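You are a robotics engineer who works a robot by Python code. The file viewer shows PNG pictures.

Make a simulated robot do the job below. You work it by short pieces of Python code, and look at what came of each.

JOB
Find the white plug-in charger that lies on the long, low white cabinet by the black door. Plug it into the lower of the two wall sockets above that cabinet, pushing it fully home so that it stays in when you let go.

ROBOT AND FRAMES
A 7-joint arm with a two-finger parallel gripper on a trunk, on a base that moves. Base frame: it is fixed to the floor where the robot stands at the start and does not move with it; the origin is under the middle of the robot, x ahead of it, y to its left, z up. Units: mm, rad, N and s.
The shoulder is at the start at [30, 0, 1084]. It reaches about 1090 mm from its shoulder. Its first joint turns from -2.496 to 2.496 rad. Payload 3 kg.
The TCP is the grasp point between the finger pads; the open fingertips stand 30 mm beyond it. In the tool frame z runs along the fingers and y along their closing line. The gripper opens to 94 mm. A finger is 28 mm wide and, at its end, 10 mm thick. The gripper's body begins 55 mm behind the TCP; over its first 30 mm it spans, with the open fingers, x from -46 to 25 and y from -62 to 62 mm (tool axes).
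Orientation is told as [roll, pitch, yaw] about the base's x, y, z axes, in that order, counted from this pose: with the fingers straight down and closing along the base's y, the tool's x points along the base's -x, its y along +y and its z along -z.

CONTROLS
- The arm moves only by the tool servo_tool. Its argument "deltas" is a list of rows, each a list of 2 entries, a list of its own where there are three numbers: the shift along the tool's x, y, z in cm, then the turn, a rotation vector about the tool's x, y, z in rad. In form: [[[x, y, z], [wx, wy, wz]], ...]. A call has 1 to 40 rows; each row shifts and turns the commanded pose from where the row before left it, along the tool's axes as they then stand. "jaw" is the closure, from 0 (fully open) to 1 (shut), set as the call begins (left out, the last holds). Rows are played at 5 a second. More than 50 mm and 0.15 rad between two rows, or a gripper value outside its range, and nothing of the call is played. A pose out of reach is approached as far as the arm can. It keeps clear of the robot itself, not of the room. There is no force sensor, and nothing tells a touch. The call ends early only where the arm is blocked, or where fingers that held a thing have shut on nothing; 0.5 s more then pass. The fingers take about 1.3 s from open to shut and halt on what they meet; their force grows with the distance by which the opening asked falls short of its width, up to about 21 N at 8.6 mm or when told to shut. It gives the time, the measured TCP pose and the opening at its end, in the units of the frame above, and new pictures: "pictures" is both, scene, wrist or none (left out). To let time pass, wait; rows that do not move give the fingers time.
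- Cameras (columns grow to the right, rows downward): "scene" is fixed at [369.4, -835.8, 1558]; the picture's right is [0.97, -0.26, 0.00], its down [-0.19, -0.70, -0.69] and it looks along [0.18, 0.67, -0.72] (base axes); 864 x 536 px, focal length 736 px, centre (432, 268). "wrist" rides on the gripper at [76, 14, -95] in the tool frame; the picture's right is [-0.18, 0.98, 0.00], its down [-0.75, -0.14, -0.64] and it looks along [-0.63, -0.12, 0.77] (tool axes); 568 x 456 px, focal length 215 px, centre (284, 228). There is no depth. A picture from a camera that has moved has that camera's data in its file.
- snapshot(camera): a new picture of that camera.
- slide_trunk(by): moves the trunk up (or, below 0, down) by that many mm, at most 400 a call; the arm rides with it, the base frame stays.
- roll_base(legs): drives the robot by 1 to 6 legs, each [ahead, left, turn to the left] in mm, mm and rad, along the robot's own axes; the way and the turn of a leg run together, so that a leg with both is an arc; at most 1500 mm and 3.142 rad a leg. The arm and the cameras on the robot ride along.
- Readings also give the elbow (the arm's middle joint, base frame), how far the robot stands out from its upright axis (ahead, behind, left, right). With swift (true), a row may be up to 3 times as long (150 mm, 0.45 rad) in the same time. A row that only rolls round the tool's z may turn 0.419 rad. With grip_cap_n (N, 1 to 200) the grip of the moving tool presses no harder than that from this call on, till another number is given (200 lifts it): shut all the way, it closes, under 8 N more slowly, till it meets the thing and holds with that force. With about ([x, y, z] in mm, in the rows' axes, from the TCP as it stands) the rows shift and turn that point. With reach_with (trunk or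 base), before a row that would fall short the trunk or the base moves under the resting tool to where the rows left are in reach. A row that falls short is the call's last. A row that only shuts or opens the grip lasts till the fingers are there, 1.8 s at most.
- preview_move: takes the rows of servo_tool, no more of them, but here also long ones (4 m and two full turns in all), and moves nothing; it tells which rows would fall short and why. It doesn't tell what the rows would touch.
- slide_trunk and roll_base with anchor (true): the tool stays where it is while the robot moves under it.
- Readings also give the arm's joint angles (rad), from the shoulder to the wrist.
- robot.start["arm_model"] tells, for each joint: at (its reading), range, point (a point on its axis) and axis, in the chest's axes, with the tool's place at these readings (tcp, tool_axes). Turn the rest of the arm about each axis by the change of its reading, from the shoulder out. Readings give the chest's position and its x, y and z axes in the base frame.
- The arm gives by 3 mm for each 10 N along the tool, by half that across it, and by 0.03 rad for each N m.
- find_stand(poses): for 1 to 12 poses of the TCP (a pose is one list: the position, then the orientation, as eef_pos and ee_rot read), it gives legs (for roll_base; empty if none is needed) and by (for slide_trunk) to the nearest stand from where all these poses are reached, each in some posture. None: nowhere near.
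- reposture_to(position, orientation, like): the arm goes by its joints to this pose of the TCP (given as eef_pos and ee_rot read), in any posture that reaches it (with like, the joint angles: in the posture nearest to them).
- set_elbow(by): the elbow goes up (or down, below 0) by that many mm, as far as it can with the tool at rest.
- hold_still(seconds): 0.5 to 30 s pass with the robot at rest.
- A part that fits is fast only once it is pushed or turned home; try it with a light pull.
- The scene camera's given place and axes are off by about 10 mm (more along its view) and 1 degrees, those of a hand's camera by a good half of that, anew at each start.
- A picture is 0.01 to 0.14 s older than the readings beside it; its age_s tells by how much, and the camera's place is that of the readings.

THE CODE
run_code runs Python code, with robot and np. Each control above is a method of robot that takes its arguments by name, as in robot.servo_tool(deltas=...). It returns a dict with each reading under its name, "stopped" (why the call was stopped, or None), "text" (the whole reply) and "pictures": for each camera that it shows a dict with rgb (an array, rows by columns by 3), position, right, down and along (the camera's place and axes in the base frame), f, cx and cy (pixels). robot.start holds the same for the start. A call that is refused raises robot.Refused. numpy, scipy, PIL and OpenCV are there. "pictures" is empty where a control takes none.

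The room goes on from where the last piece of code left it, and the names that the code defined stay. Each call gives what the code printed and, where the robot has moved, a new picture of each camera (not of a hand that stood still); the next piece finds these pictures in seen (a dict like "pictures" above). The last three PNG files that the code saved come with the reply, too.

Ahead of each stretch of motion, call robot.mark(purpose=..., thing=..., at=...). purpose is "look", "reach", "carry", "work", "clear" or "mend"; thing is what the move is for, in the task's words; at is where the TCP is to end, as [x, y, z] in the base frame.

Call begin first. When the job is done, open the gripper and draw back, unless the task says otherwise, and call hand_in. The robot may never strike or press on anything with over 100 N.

Request:
begin()

```text
The code runs in /workdir/runs/start0.
t: 0.0
eef_pos: [615.2, -226.1, 921.5]
ee_rot: [0.002, 0.0, 0.001]
opening: 94.2
joint angles: [0.408, 0.401, -0.031, 0.258, 0.03, 0.3, -0.367]
elbow: [463.0, -168.5, 1322.5]
trunk travel left (down, up): [-175.0, 215.0]
robot x, y, heading: [1.1, -1.5, -0.003]
stands out: [679.0, 265.0, 235.0, 288.0]
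chest position: [2.3, -0.9, 1167.3]
chest axes: [[1.0, 0.0, -0.0029], [0.0, 1.0, 0.001], [0.0029, -0.001, 1.0]]
at 0 s; pictures: scene, wrist
```

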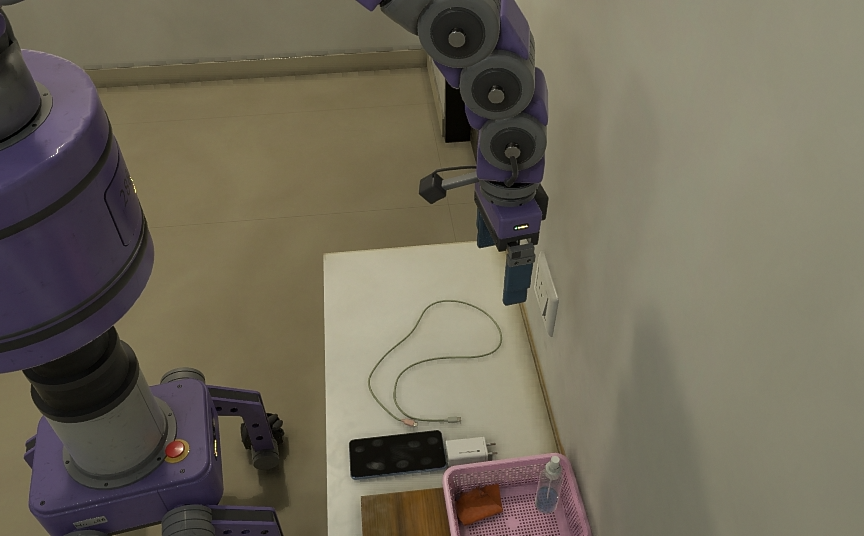

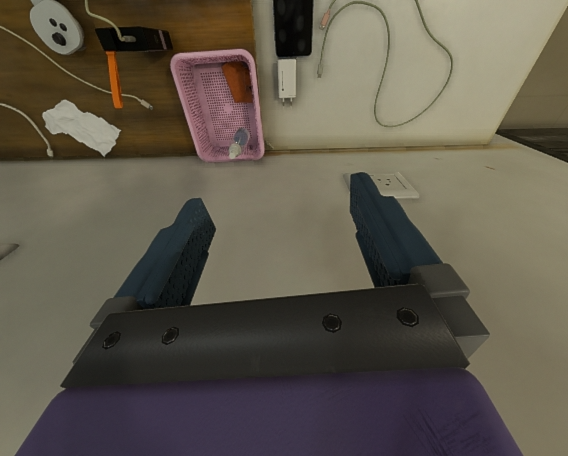

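```python
from PIL import Image
import cv2
s=robot.start
print({k:v for k,v in s.items() if k not in('pictures',)})
for k,p in s['pictures'].items():
    print(k,{a:b for a,b in p.items() if a!='rgb'})
def crop(p,x0,y0,x1,y1,k,name):
    im=Image.fromarray(p['rgb']).crop((x0,y0,x1,y1)).resize(((x1-x0)*k,(y1-y0)*k),Image.BICUBIC); im.save(name)
S0=s['pictures']['scene'];W0=s['pictures']['wrist']
crop(S0,420,400,540,490,8,'a.png')
crop(S0,490,230,590,350,8,'b.png')
crop(W0,240,30,440,220,5,'c.png')
```

```text
{'stopped': None, 'text': 't: 0.0\neef_pos: [615.2, -226.1, 921.5]\nee_rot: [0.002, 0.0, 0.001]\nopening: 94.2\njoint angles: [0.408, 0.401, -0.031, 0.258, 0.03, 0.3, -0.367]\nelbow: [463.0, -168.5, 1322.5]\ntrunk travel left (down, up): [-175.0, 215.0]\nrobot x, y, heading: [1.1, -1.5, -0.003]\nstands out: [679.0, 265.0, 235.0, 288.0]\nchest position: [2.3, -0.9, 1167.3]\nchest axes: [[1.0, 0.0, -0.0029], [0.0, 1.0, 0.001], [0.0029, -0.001, 1.0]]', 't': 0.0, 'eef_pos': [615.2, -226.1, 921.5], 'ee_rot': [0.002, 0.0, 0.001], 'opening': 94.2, 'joint angles': [0.408, 0.401, -0.031, 0.258, 0.03, 0.3, -0.367], 'elbow': [463.0, -168.5, 1322.5], 'trunk travel left (down, up)': [-175.0, 215.0], 'robot x, y, heading': [1.1, -1.5, -0.003], 'stands out': [679.0, 265.0, 235.0, 288.0], 'chest position': [2.3, -0.9, 1167.3], 'chest axes': [[1.0, 0.0, -0.0029], [0.0, 1.0, 0.001], [0.0029, -0.001, 1.0]], 'arm_model': {'at': [0.40753, 0.40195, -0.03159, 0.25848, 0.02967, 0.29985, -0.36669], 'range': [[-2.46091, 2.46091], [-0.41888, 0.64577], [-0.62832, 0.62832], [-0.29671, 0.64577], [-2.86234, 2.86234], [-0.68068, 0.68068], [-3.00197, 3.00197]], 'point': [[26.8, 1.1, -84.0], [95.8, -28.7, 111.3], [213.4, -77.1, 160.3], [459.1, -166.5, 155.1], [509.1, -185.7, 113.0], [609.2, -224.0,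 -45.8], [609.5, -224.1, -105.8]], 'axis': [[0.0029, -0.001, -1.0], [1.1891, 2.7543, 0.0006], [0.6612, -0.285, -1.8659], [1.3653, 3.7587, -0.0903], [0.7342, -0.2815, -0.6178], [1.0758, 2.8005, 0.0023], [0.005, -0.0011, -1.0]], 'slides': [False, False, False, False, False, False, False], 'tcp': [610.2, -224.2, -240.8], 'tool_axes': [[-1.0, 0.0001, -0.005], [0.0001, 1.0, -0.0011], [0.005, -0.0011, -1.0]]}}
scene {'position': array([ 369.4, -835.8, 1558. ]), 'right': array([ 0.9657, -0.2596,  0.    ]), 'down': array([-0.1879, -0.6992, -0.6897]), 'along': array([ 0.179 ,  0.6661, -0.7241]), 'f': 736.3, 'cx': 432.0, 'cy': 268.0, 'age_s': 0.126}
wrist {'position': array([ 540.6, -212.6, 1018.2]), 'right': array([ 1.829e-01,  9.831e-01, -7.000e-04]), 'down': array([ 0.7539, -0.1398,  0.642 ]), 'along': array([ 0.631 , -0.1179, -0.7668]), 'f': 214.6, 'cx': 284.0, 'cy': 228.0, 'age_s': 0.104}
at 0 s; pictures: a.png, b.png, c.png
```

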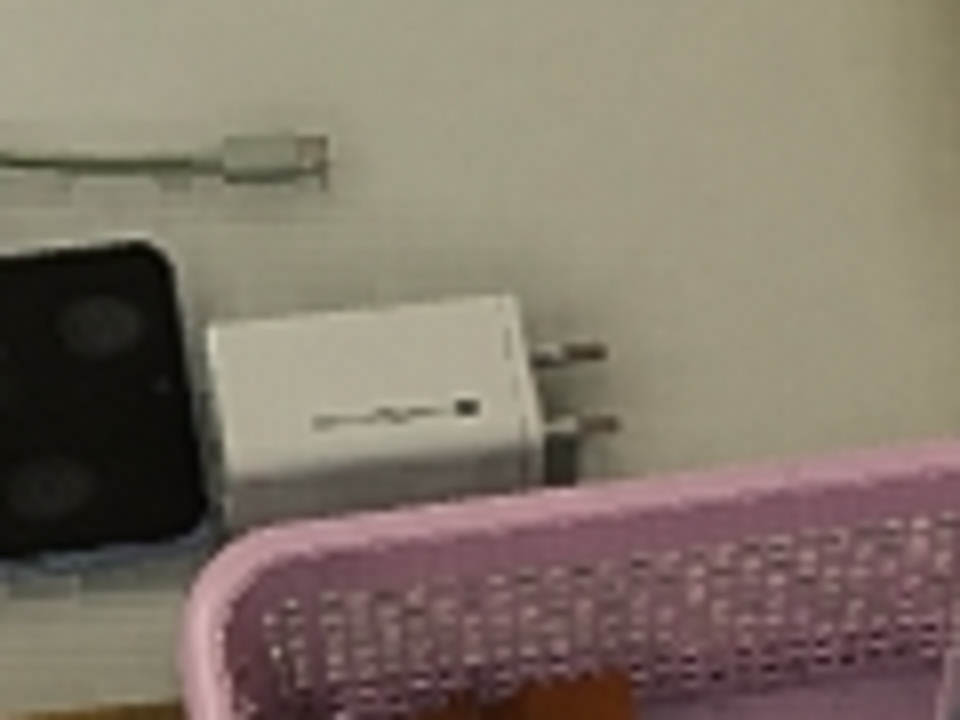

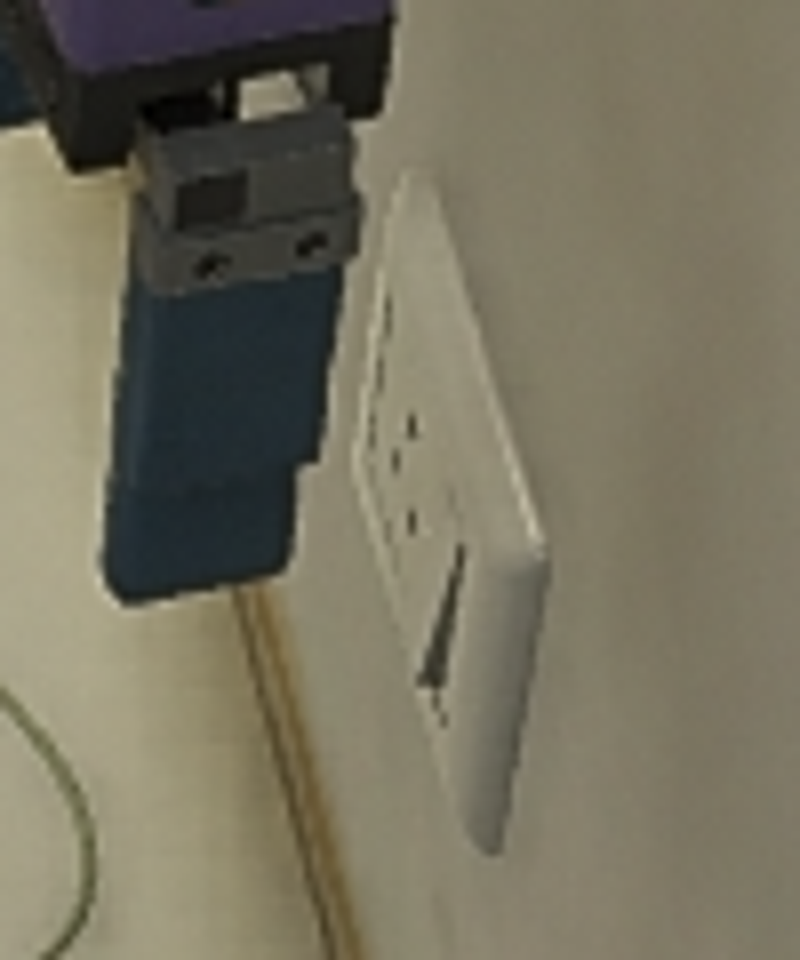

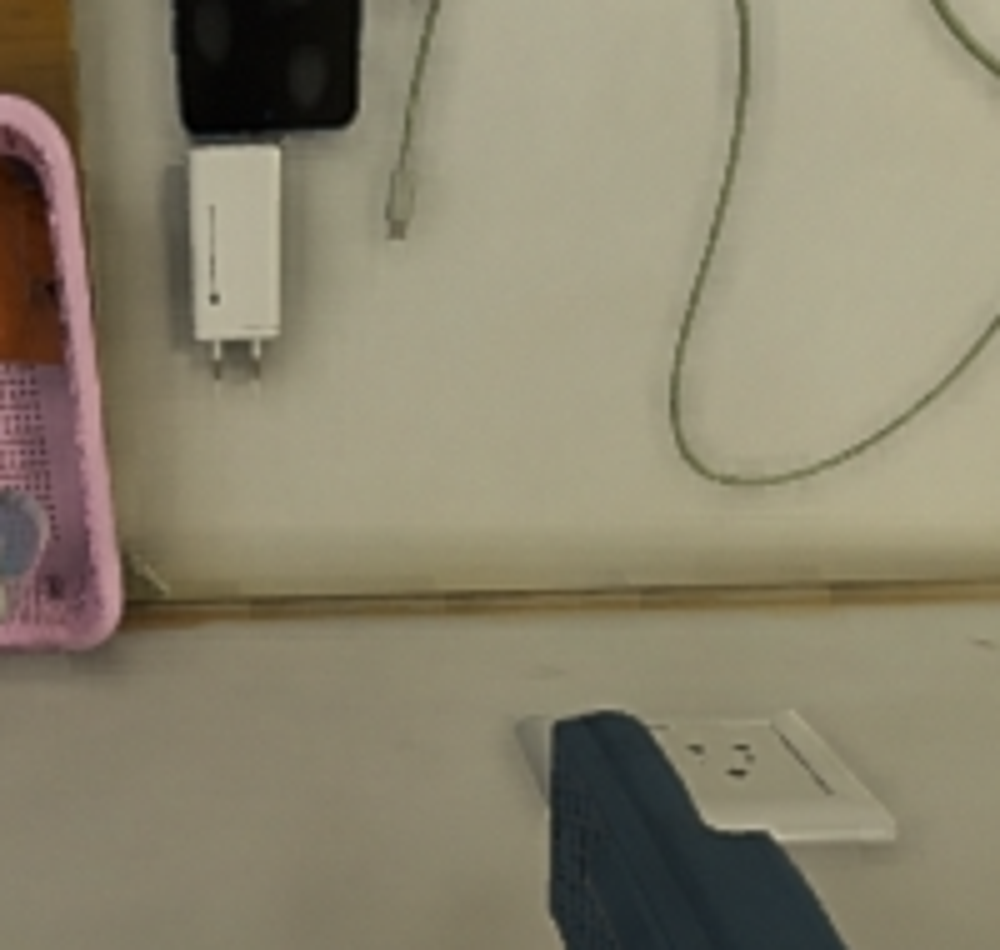

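```python
def ray(p,u,v):
    d=np.array(p['along'])+np.array(p['right'])*(u-p['cx'])/p['f']+np.array(p['down'])*(v-p['cy'])/p['f']
    return np.array(p['position'],float),d/np.linalg.norm(d)
def tri(*rs):
    A=np.zeros((3,3));b=np.zeros(3)
    for o,d in rs:
        M=np.eye(3)-np.outer(d,d);A+=M;b+=M@o
    x=np.linalg.solve(A,b)
    return x.round(1),[round(float(np.linalg.norm(np.cross(x-o,d))),1) for o,d in rs]
def plane(r,ax,val):
    o,d=r;return (o+d*(val-o[ax])/d[ax]).round(1)
def proj(p,X):
    d=np.array(X)-p['position'];z=d@p['along']
    return np.array([p['cx']+p['f']*(d@p['right'])/z,p['cy']+p['f']*(d@p['down'])/z])
a=lambda u,v:(420+u/8,400+v/8)
b=lambda u,v:(490+u/8,230+v/8)
c=lambda u,v:(240+u/5,30+v/5)
prs={'ch back +y':(a(208,325),c(280,146)),'ch front +y':(a(515,295),c(278,338)),'ch back -y':(a(222,480),c(190,148)),'ch front -y':(a(540,445),c(196,340)),
'pin+':(a(606,351),c(256,379)),'pin-':(a(620,424),c(218,379)),'usb':(a(328,155),c(397,238)),
'plate top +y':(b(410,172),c(893,838)),'plate bot +y':(b(355,455),c(790,712)),'hole top':(b(412,425),c(737,772)),'hole -':(b(411,522),c(696,749)),'hole +':(b(396,460),c(741,748)),
'cab corner':((324,254),(568,0))}
for k,(x,y) in prs.items(): print(k,tri(ray(S0,*x),ray(W0,*y)))
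Image.fromarray(W0['rgb'][::-1,::-1]).resize((1704,1368),Image.BICUBIC).save('a.png')
Image.fromarray(S0['rgb']).resize((1728,1072),Image.BICUBIC).save('b.png')
```

```text
ch back +y (array([ 565.9, -190.7,  409.7]), [2.3, 2.3])
ch front +y (array([ 636.1, -201.9,  410.2]), [0.5, 0.5])
ch back -y (array([ 558.5, -230. ,  413.6]), [1.7, 1.7])
ch front -y (array([ 628.8, -241.3,  415.7]), [0.5, 0.5])
pin+ (array([ 653.3, -215.4,  401. ]), [0.5, 0.5])
pin- (array([ 649.8, -234.4,  403.1]), [0.2, 0.2])
usb (array([ 611.4, -138. ,  378.4]), [1.0, 1.0])
plate top +y (array([792.5,  -9. , 662.4]), [12.4, 12.4])
plate bot +y (array([797. ,   2.1, 551.6]), [9.2, 9.2])
hole top (array([784.9, -45.6, 615.6]), [8.8, 8.8])
hole - (array([784.6, -53.9, 592.3]), [8.8, 8.8])
hole + (array([788.2, -34.8, 591.5]), [8.8, 8.8])
cab corner (array([526. , 744.9, -16.1]), [66.4, 66.4])
at 0 s; pictures: a.png, b.png
```

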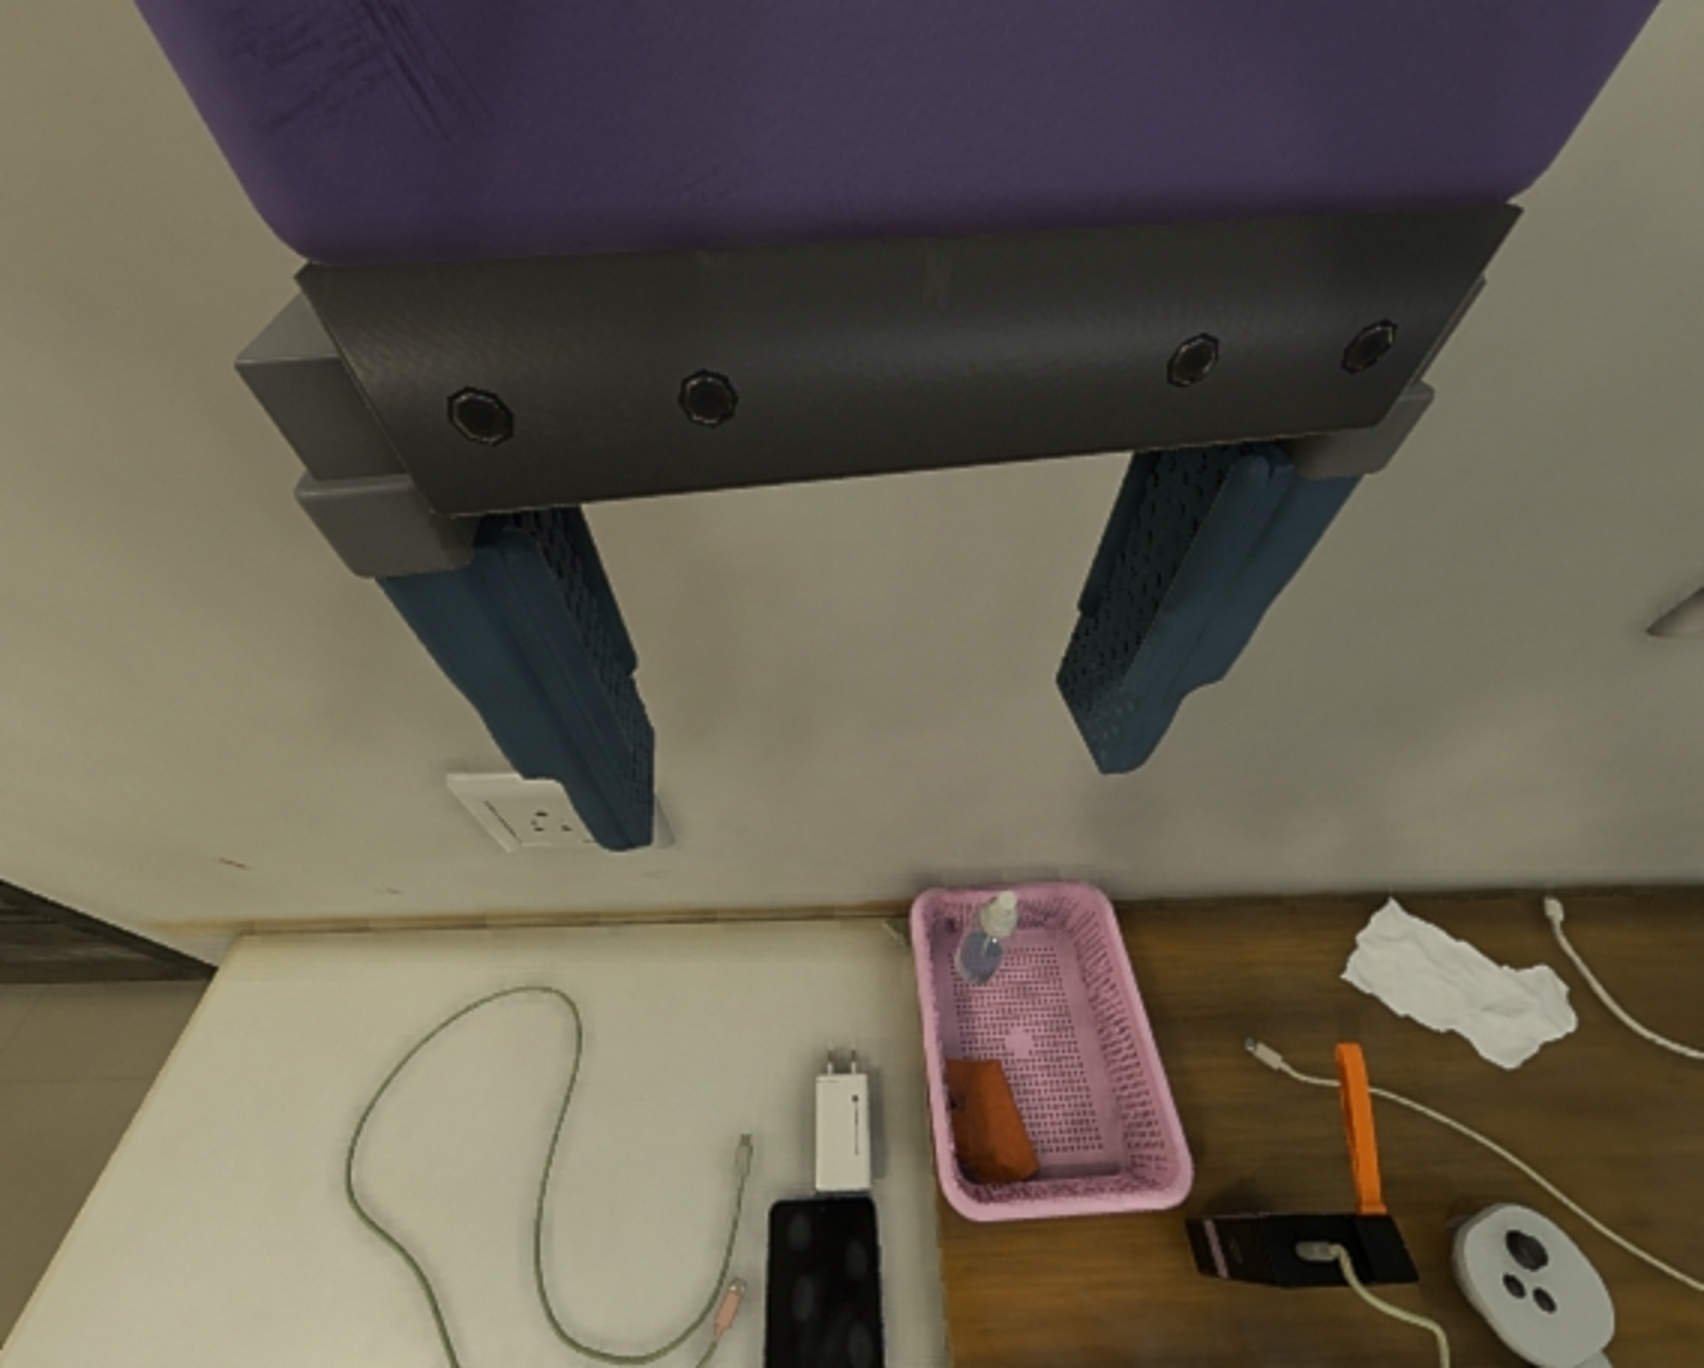

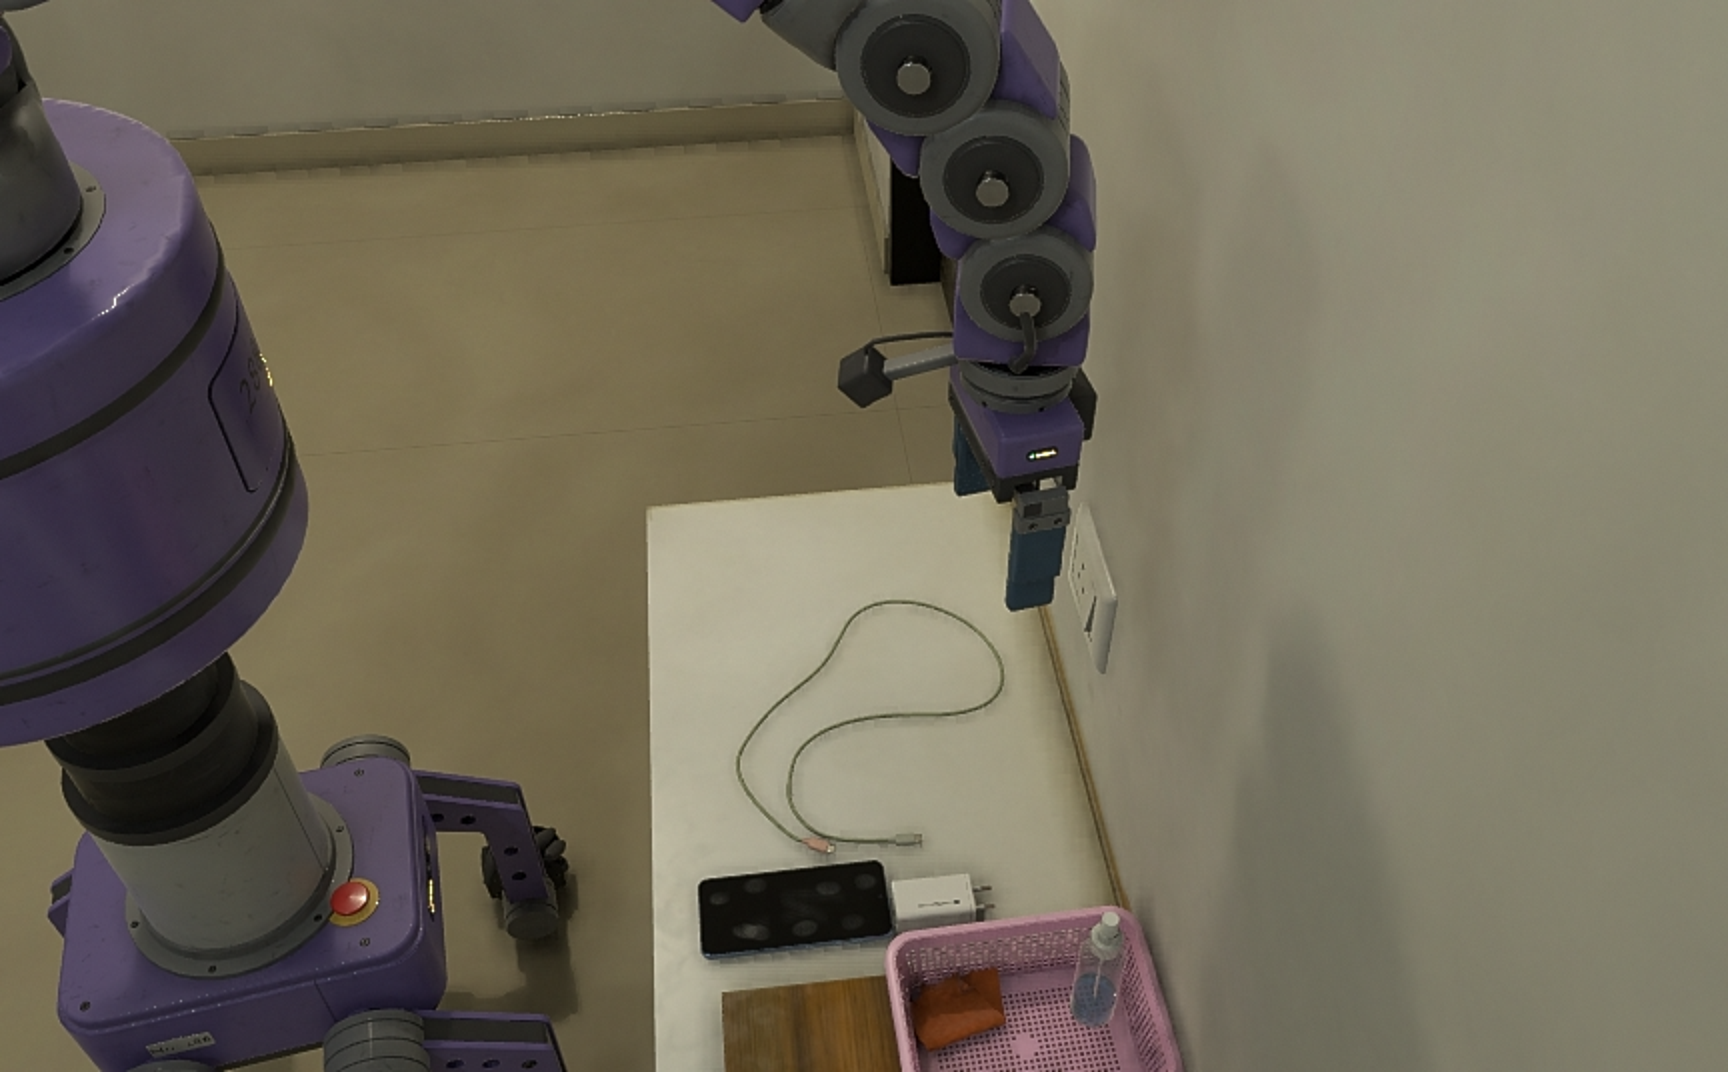

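```python
from scipy.spatial.transform import Rotation as Rot
def avg(cam,n=8):
    ps=[robot.snapshot(camera=cam)['pictures'][cam] for i in range(n)]
    p=dict(ps[-1]);st=np.array([q['rgb'] for q in ps],float)
    p['f32']=st.mean(0);p['rgb']=p['f32'].round().astype(np.uint8);p['sd']=st.std(0).mean()
    return p
S0=avg('scene');W0=avg('wrist');print(S0['sd'],W0['sd'],W0['position'])
r=robot.snapshot(camera='wrist');print(r['text'])
w3=lambda u,v:(568-u/3,456-v/3)
s2=lambda u,v:(u/2,v/2)
for k,(x,y) in {'cab far corner':(s2(1003,482),w3(240,937)),'basket rim +y near':(s2(897,940),w3(952,1207)),'basket rim +y wall':(s2(1128,913),w3(917,893)),
 'bottle top':(s2(1110,920),w3(1007,897)),'phone corner':(s2(882,862),w3(771,1203)),'pink plug':(s2(833,849),w3(738,1280))}.items(): print(k,tri(ray(S0,*x),ray(W0,*y)))
for z in (378,):
    print([plane(ray(W0,*w3(*q)),2,z) for q in [(240,937),(600,925),(900,915),(0,1345)]])
    print([plane(ray(S0,*s2(*q)),2,z) for q in [(648,508),(654,1070),(950,484),(1042,620),(1118,900)]])
crop(W0,160,20,340,180,6,'a.png');crop(S0,340,400,600,536,5,'b.png');crop(S0,435,428,505,470,16,'c.png')
```

```text
0.707864811159868 3.931745171275504 [ 540.6 -212.6 1018.2]
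taken
cab far corner (array([869.8, 357.5, 329.2]), [17.0, 17.0])
basket rim +y near (array([ 541.2, -279.9,  476.6]), [4.9, 4.9])
basket rim +y wall (array([ 738.4, -307.4,  480. ]), [4.9, 4.9])
bottle top (array([ 691.6, -353.6,  569.6]), [3.5, 3.5])
phone corner (array([ 566.3, -154.9,  384.5]), [2.9, 2.9])
pink plug (array([ 527.3, -126.5,  378.9]), [3.1, 3.1])
[array([859.9, 334.6, 378. ]), array([807.7,  -9.7, 378. ]), array([ 763.3, -303.2,  378. ]), array([585. , 382.6, 378. ])]
[array([437.3, 355. , 378. ]), array([ 336.9, -291.3,  378. ]), array([777.5, 303.5, 378. ]), array([809.9,  83.6, 378. ]), array([ 764. , -244.2,  378. ])]
at 0 s; pictures: a.png, b.png, c.png
```

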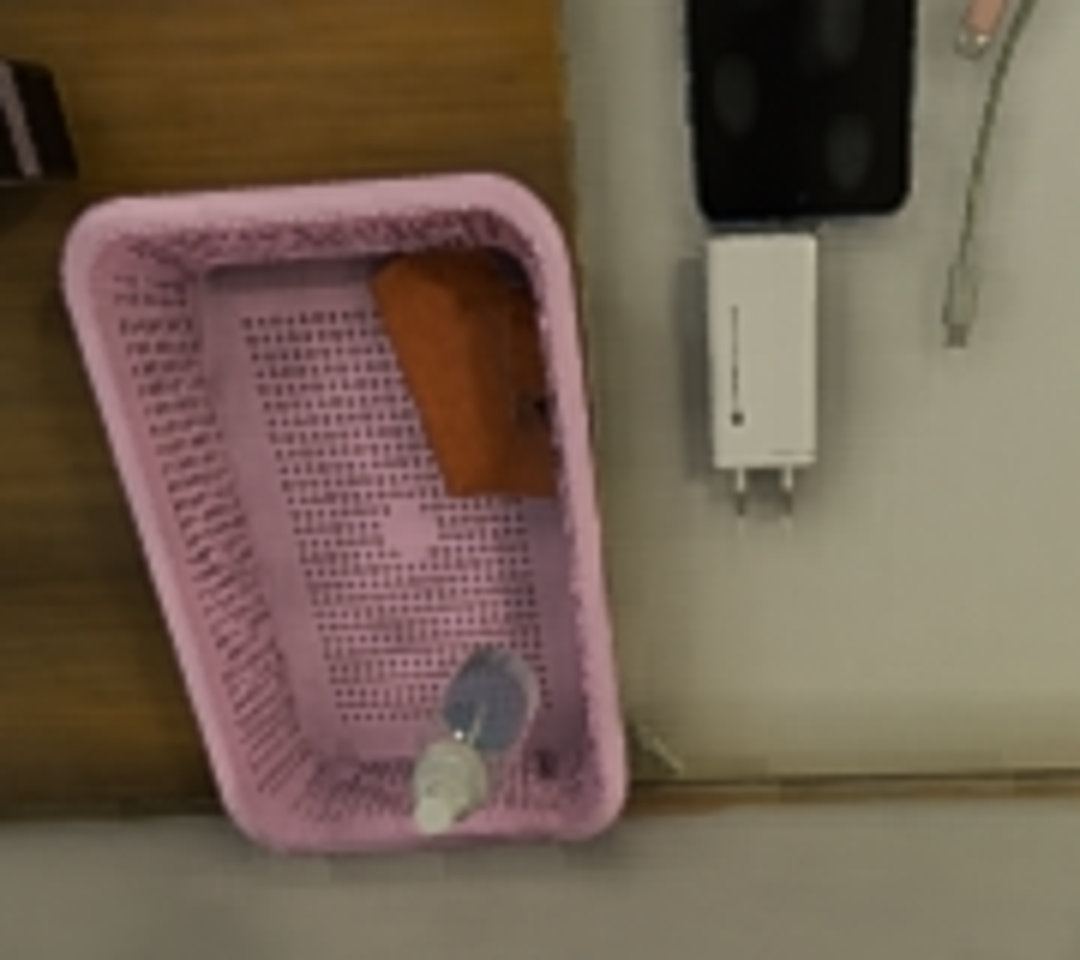

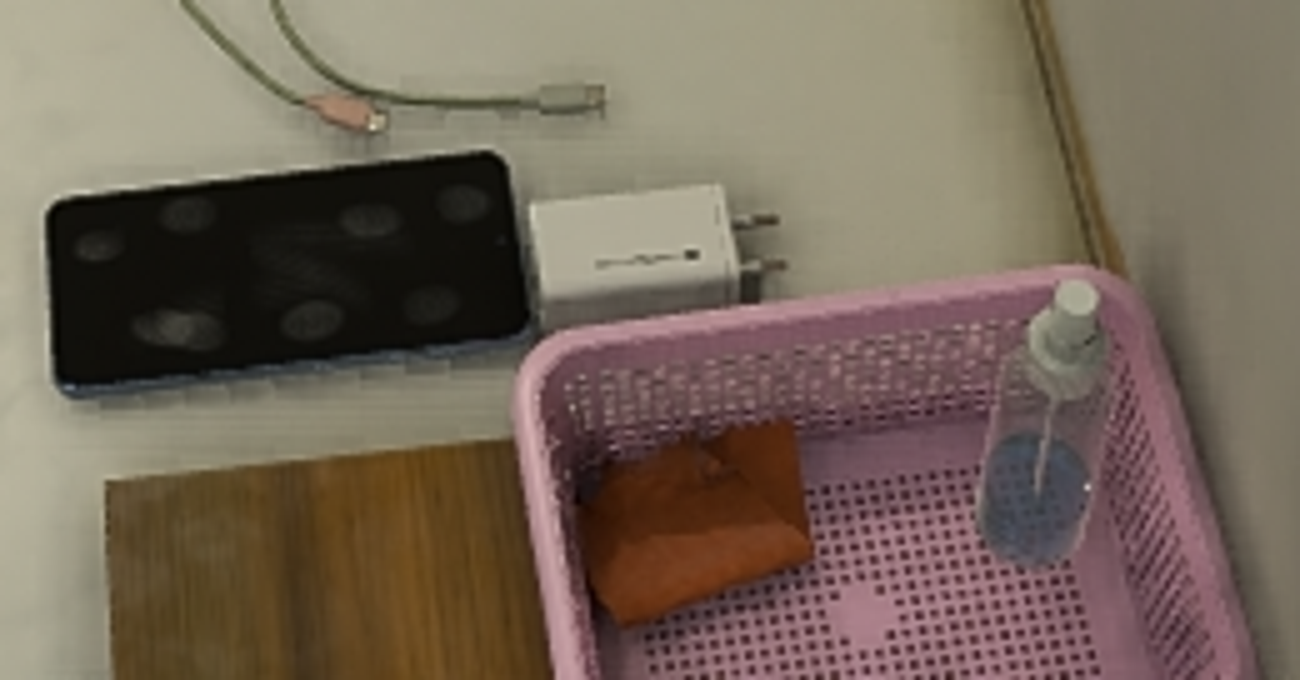

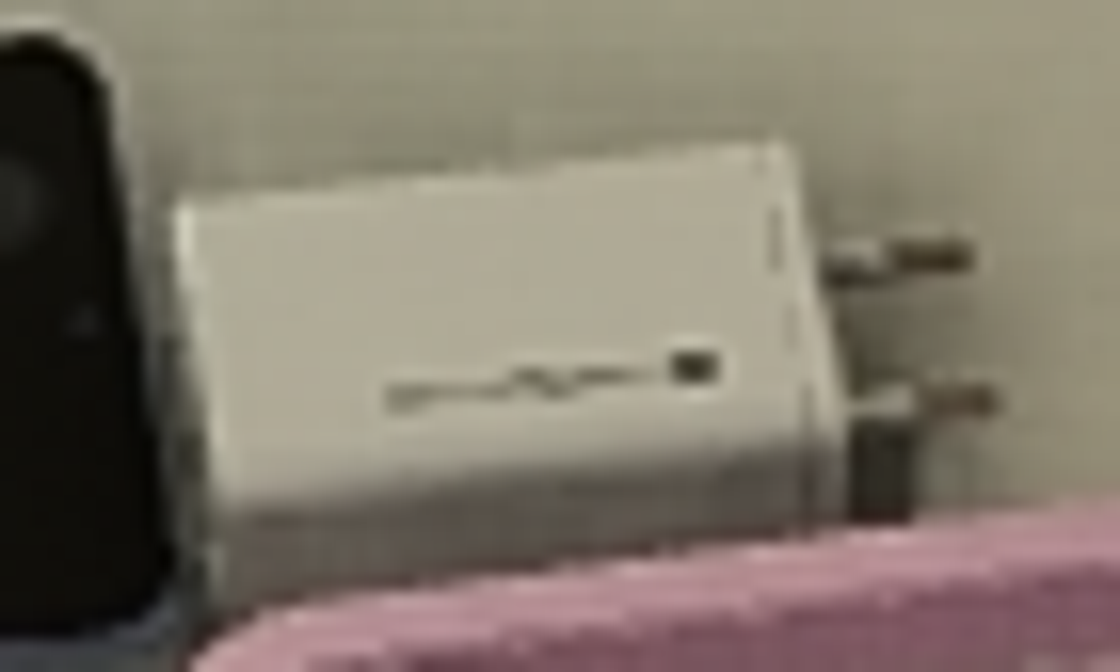

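```python
R0=np.diag([-1.,1,-1])
def Rof(rpy): return Rot.from_euler('xyz',rpy).as_matrix()@R0
cur=robot.start
def toolcam(p,pos,rot):
    R=Rof(rot);q=dict(p);q['position']=R.T@(p['position']-np.array(pos))
    for k in('right','down','along'):q[k]=R.T@p[k]
    return q
WT=toolcam(W0,cur['eef_pos'],cur['ee_rot']);print({k:WT[k] for k in('position','right','down','along')})
for q in [(437,515),(1378,428),(365,577),(1375,473)]: print(plane(ray(WT,*w3(*q)),2,-55))
for q in [(298,272),(1521,208),(255,200),(1555,165),(135,0),(1660,0),(237,362)]: print(plane(ray(WT,*w3(*q)),0,25))
for q in [(652,843),(1100,770),(1057,680),(653,735)]: print('tip',plane(ray(WT,*w3(*q)),2,30))
yw=-0.152;n=np.array([np.cos(yw),np.sin(yw),0]);l=np.array([-np.sin(yw),np.cos(yw),0])
wf=lambda X:np.array([X@n,X@l,X[2]]).round(1)
for q in [(567,260),(590,480),(625,780)]: print('rim',wf(plane(ray(W0,160+q[0]/6,20+q[1]/6),2,475)))
for q in [(708,238),(817,236),(715,467),(815,463)]: print('ch',wf(plane(ray(W0,160+q[0]/6,20+q[1]/6),2,410)))
o,d=ray(W0,18,245);print('other socket',o+d*(800-o@n)/(d@n))
def rows_to(p0,Ra,wps,step=45,ang=0.12):
    rows=[];p=np.array(p0,float);R=Ra
    for p1,R1 in wps:
        p1=np.array(p1,float);rv=Rot.from_matrix(R.T@R1).as_rotvec()
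        N=max(1,int(np.ceil(max(np.linalg.norm(p1-p)/step,np.linalg.norm(rv)/ang))));dp=(p1-p)/N
        for i in range(N):
            rows.append([(R.T@dp/10).tolist(),(rv/N).tolist()]);R=R@Rot.from_rotvec(rv/N).as_matrix()
        p=p1
    return rows
for th in (0.2,0.35,0.5):
    Rg=Rof([0,-th,yw]);print(Rg[:,2])
    rows=rows_to(cur['eef_pos'],Rof(cur['ee_rot']),[([585,-214,600],Rg),([585,-214,412],Rg),([620,-100,600],Rg),([740,-40,605],Rg)])
    print(robot.preview_move(deltas=rows)['text'])
```

```text
{'position': array([ 74.5864627 ,  13.76796596, -96.67265743]), 'right': array([-0.18388301,  0.98291324,  0.00266583]), 'down': array([-0.75375982, -0.13926955, -0.64227982]), 'along': array([-0.63088178, -0.1200643 ,  0.7665614 ])}
[  8.8  46.9 -55. ]
[ 10.7 -66.3 -55. ]
[ 18.2  51.6 -55. ]
[ 19.8 -58.8 -55. ]
[ 25.   38.6 -82.7]
[ 25.  -48.1 -82.3]
[ 25.   38.7 -86.3]
[ 25.  -48.6 -84.9]
[ 25.   38.8 -94. ]
[ 25.  -48.2 -93.3]
[ 25.   45.2 -77.9]
tip [ 5.9 43.8 30. ]
tip [  6.2 -57.7  30. ]
tip [-21.4 -58.4  30. ]
tip [-22.6  43.9  30. ]
rim [ 587.7 -188.7  475. ]
rim [ 651.9 -188.   475. ]
rim [ 762.1 -185.1  475. ]
ch [ 585.5 -142.7  410. ]
ch [ 586.2 -102.2  410. ]
ch [ 659.1 -143.6  410. ]
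ch [ 659.  -102.7  410. ]
other socket [ 704.05254439 -687.28174995  766.30953001]
[ 0.19637872 -0.03008159 -0.98006658]
would fall short: row 9, 10, 11, 12, 13 (row 9: joint 2 at its end (1 is at the shoulder); short by 32.0 mm and 0.0 rad; the last pose is in reach with the trunk moved by -100.0 mm; with reach_with the robot looks for a place from which the rows are in reach)
[ 0.33894427 -0.05192    -0.93937271]
would fall short: row 9, 10, 11, 12, 13 (row 9: joint 2 at its end (1 is at the shoulder); short by 25.0 mm and 0.0 rad; the last pose is in reach with the trunk moved by -100.0 mm; with reach_with the robot looks for a place from which the rows are in reach)
[ 0.47389787 -0.0725924  -0.87758256]
would fall short: row 9, 10, 11, 12, 13 (row 9: joint 2 at its end (1 is at the shoulder); short by 23.0 mm and 0.0 rad; the last pose is in reach with the trunk moved by -50.0 mm; with reach_with the robot looks for a place from which the rows are in reach)
at 0 s; pictures: scene, wrist
```

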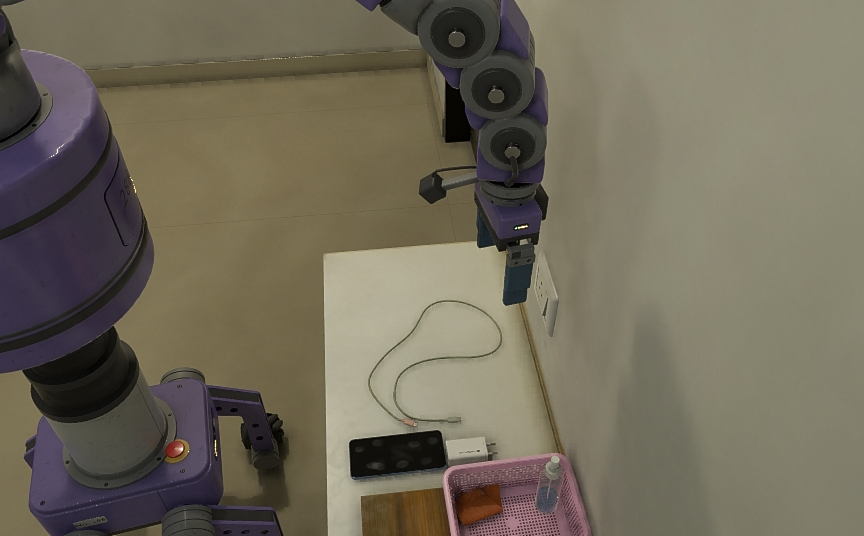

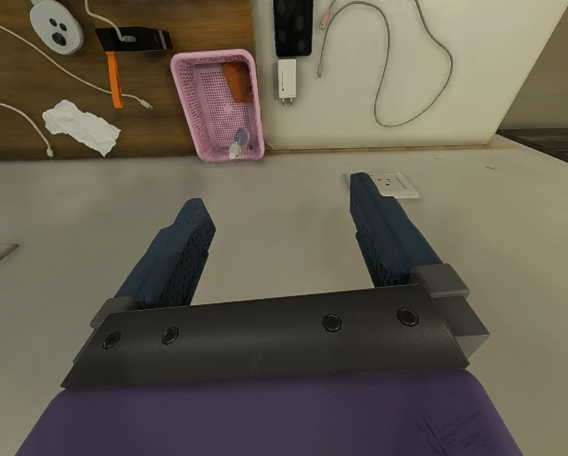

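```python
TH=0.25
views=[dict(W=W0,S=S0,pos=np.array(cur['eef_pos']),rot=np.array(cur['ee_rot']))]
def rec(r,n=10):
    global cur
    cur=r;print(r['text'])
    v=dict(W=avg('wrist',n),S=avg('scene',3),pos=np.array(r['eef_pos']),rot=np.array(r['ee_rot']),r=r);views.append(v)
    t=toolcam(v['W'],v['pos'],v['rot']);print(len(views)-1,'cam in tool',t['position'].round(2),t['right'].round(4),t['along'].round(4))
    return v
P=lambda a,b,z:n*a+l*b+np.array([0,0,z])
robot.mark(purpose='reach',thing='white plug-in charger',at=P(608,-120,414).tolist())
v=rec(robot.slide_trunk(by=-140))
Rg=Rof([0,-TH,-0.156])
tgt=P(608,-120,560)
rows=rows_to(cur['eef_pos'],Rof(cur['ee_rot']),[(tgt,Rg)],step=35)
v=rec(robot.servo_tool(deltas=rows,jaw=0.3));print(tgt)
Image.fromarray(v['W']['rgb']).resize((1704,1368),Image.BICUBIC).save('a.png')
```

```text
t: 2.3
eef_pos: [615.5, -226.2, 782.2]
ee_rot: [0.002, 0.0, 0.001]
opening: 94.2
joint angles: [0.358, 0.401, 0.009, 0.258, -0.007, 0.302, -0.372]
elbow: [461.8, -169.1, 1179.8]
trunk travel left (down, up): [-35.0, 355.0]
robot x, y, heading: [1.1, -1.5, -0.003]
stands out: [679.0, 265.0, 235.0, 289.0]
chest position: [4.2, -1.7, 1027.0]
chest axes: [[1.0, -0.0002, -0.003], [0.0002, 1.0, 0.001], [0.003, -0.001, 1.0]]
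1 cam in tool [ 75.99  14.57 -96.27] [-1.855e-01  9.826e-01  2.000e-04] [-0.63   -0.119   0.7676]
t: 4.8
eef_pos: [582.9, -213.4, 561.8]
ee_rot: [0.001, -0.248, -0.158]
opening: 65.9
joint angles: [0.447, 0.527, -0.042, 0.302, 0.44, 0.038, -0.635]
elbow: [456.2, -176.5, 1004.1]
joints allow a turn about the tool's z of: [4.014, -3.316]
trunk travel left (down, up): [-35.0, 355.0]
robot x, y, heading: [1.1, -1.5, -0.003]
stands out: [615.0, 265.0, 235.0, 269.0]
chest position: [4.1, -1.7, 1027.0]
chest axes: [[1.0, -0.0001, -0.0028], [0.0001, 1.0, 0.001], [0.0028, -0.001, 1.0]]
2 cam in tool [ 74.61  14.31 -95.32] [-1.841e-01  9.829e-01  9.000e-04] [-0.6309 -0.1188  0.7668]
[ 582.82005146 -210.67697458  560.        ]
at 5 s; pictures: scene, wrist, a.png
```

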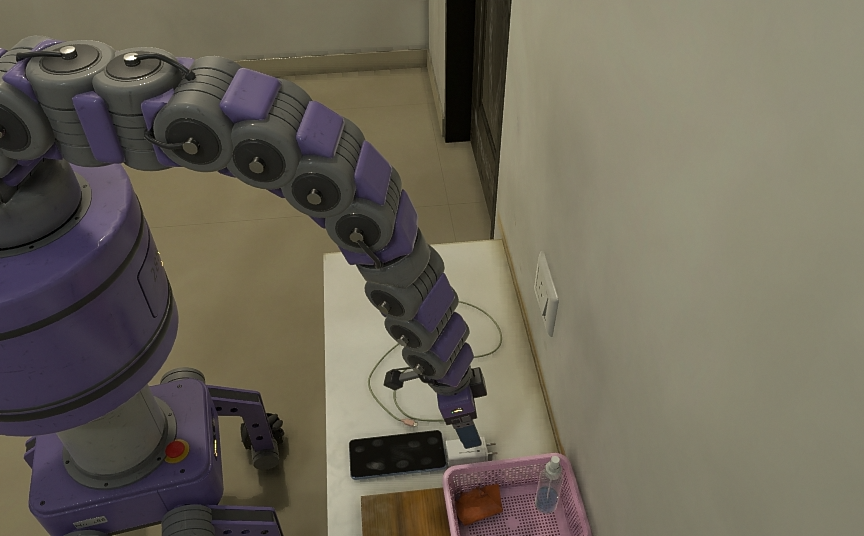

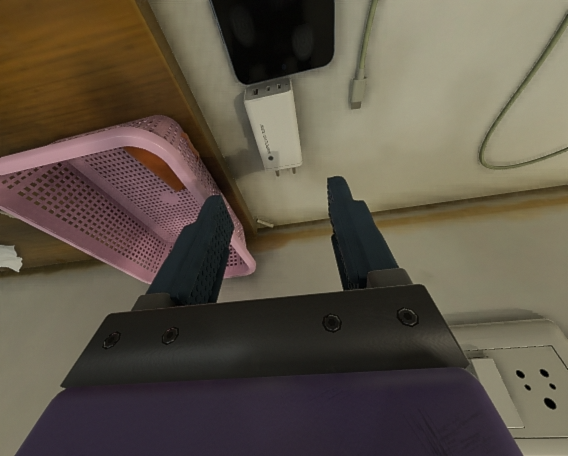

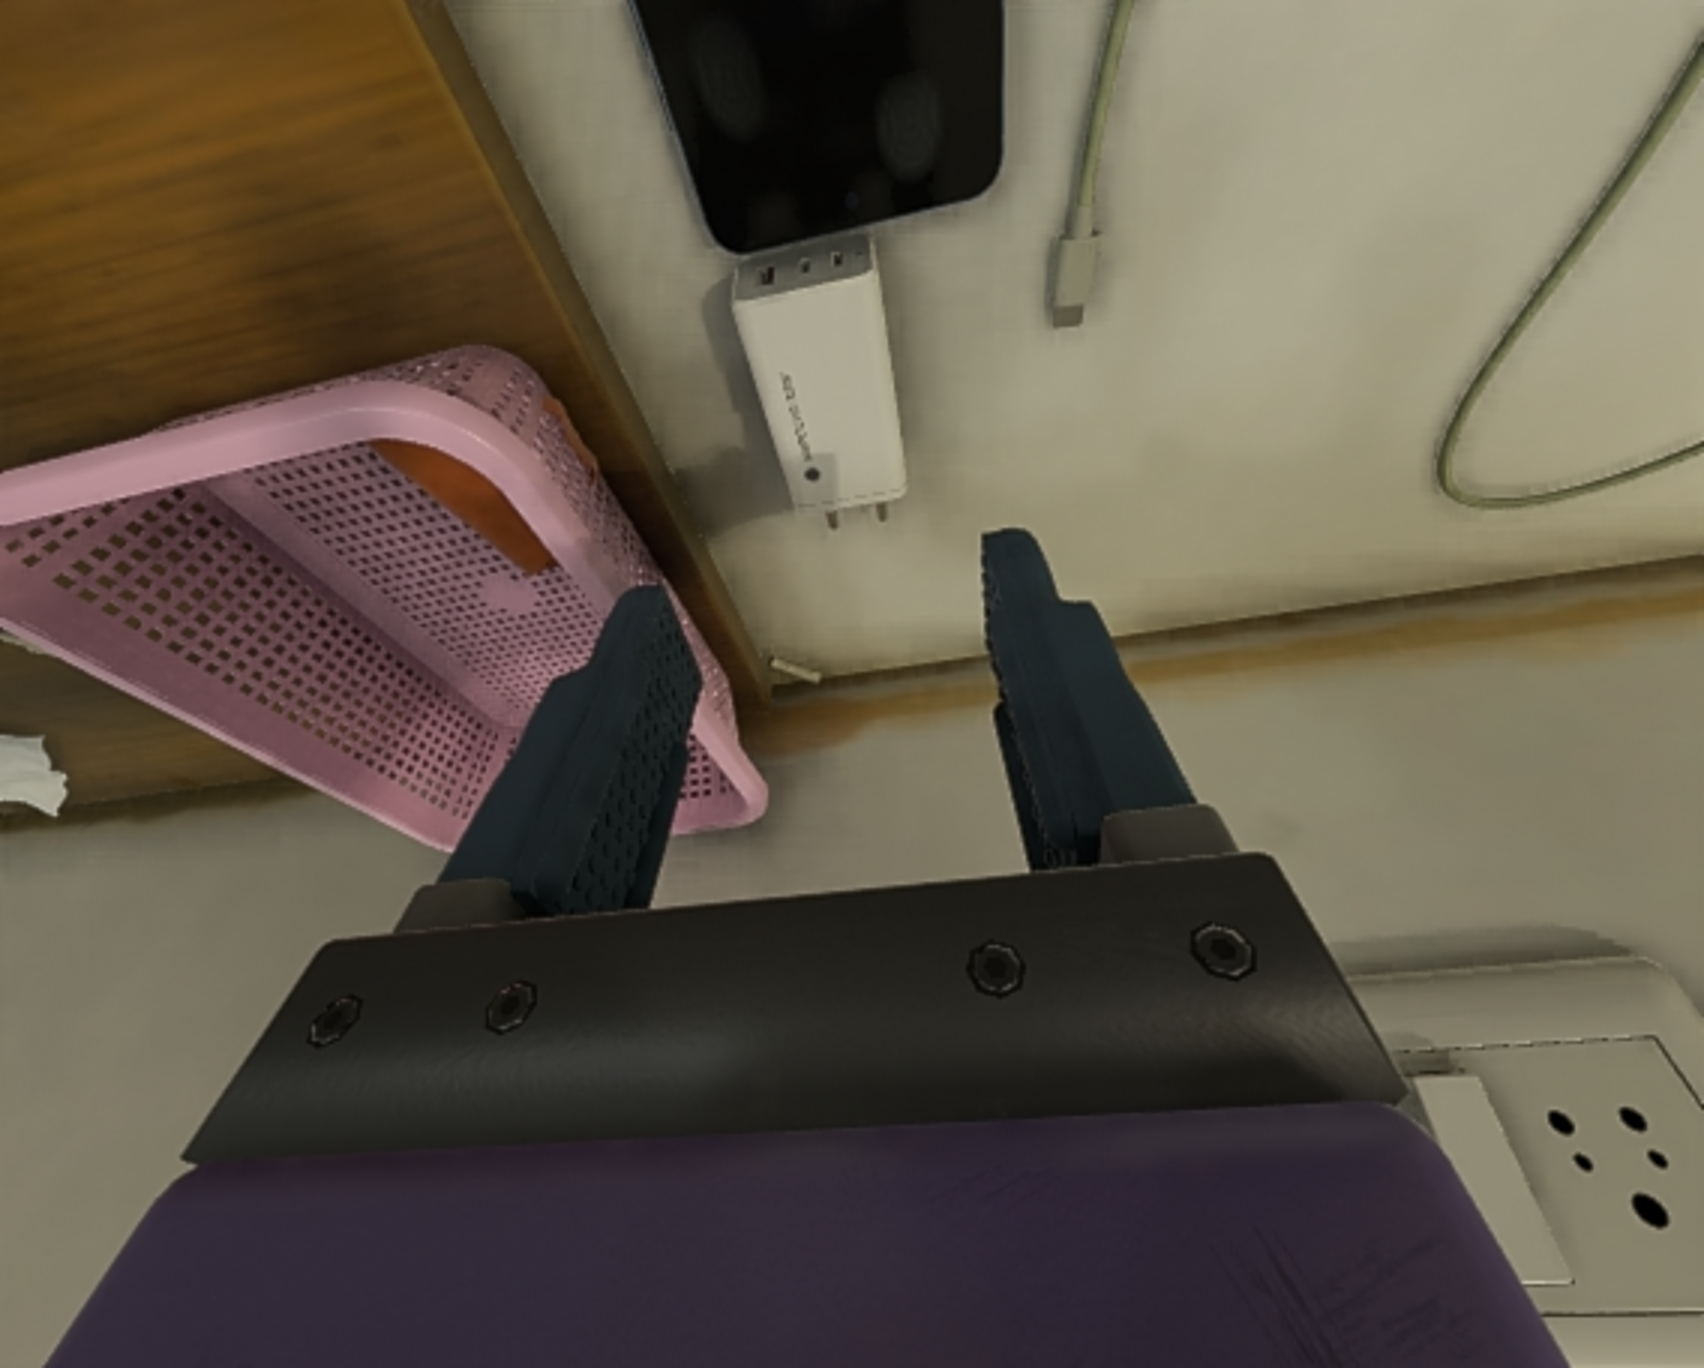

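```python
def zoom(p,x0,y0,x1,y1,k,name,pts=(),lines=(),gain=None,grid=10):
    im=p['f32'][y0:y1,x0:x1].astype(np.float32)
    im=cv2.resize(im,None,fx=k,fy=k,interpolation=cv2.INTER_CUBIC)
    lo,hi=gain if gain else (np.percentile(im,0.2),np.percentile(im,99.9))
    im=np.ascontiguousarray(np.clip((im-lo)/(hi-lo)*255,0,255).astype(np.uint8))
    T=lambda q:(int(round((q[0]-x0)*k)),int(round((q[1]-y0)*k)))
    for q in pts: cv2.drawMarker(im,T(q),(255,0,0),cv2.MARKER_CROSS,10,1)
    for L in lines:
        for q,w in zip(L[:-1],L[1:]): cv2.line(im,T(q),T(w),(0,160,255),1,cv2.LINE_AA)
    Image.fromarray(im).save(name)
zoom(views[2]['W'],225,70,325,185,10,'a.png')
Image.fromarray(views[1]['W']['rgb']).resize((1704,1368),Image.BICUBIC).save('b.png')
zoom(views[2]['W'],448,300,568,456,8,'c.png')
```

```text
at 5 s; pictures: a.png, b.png, c.png
```

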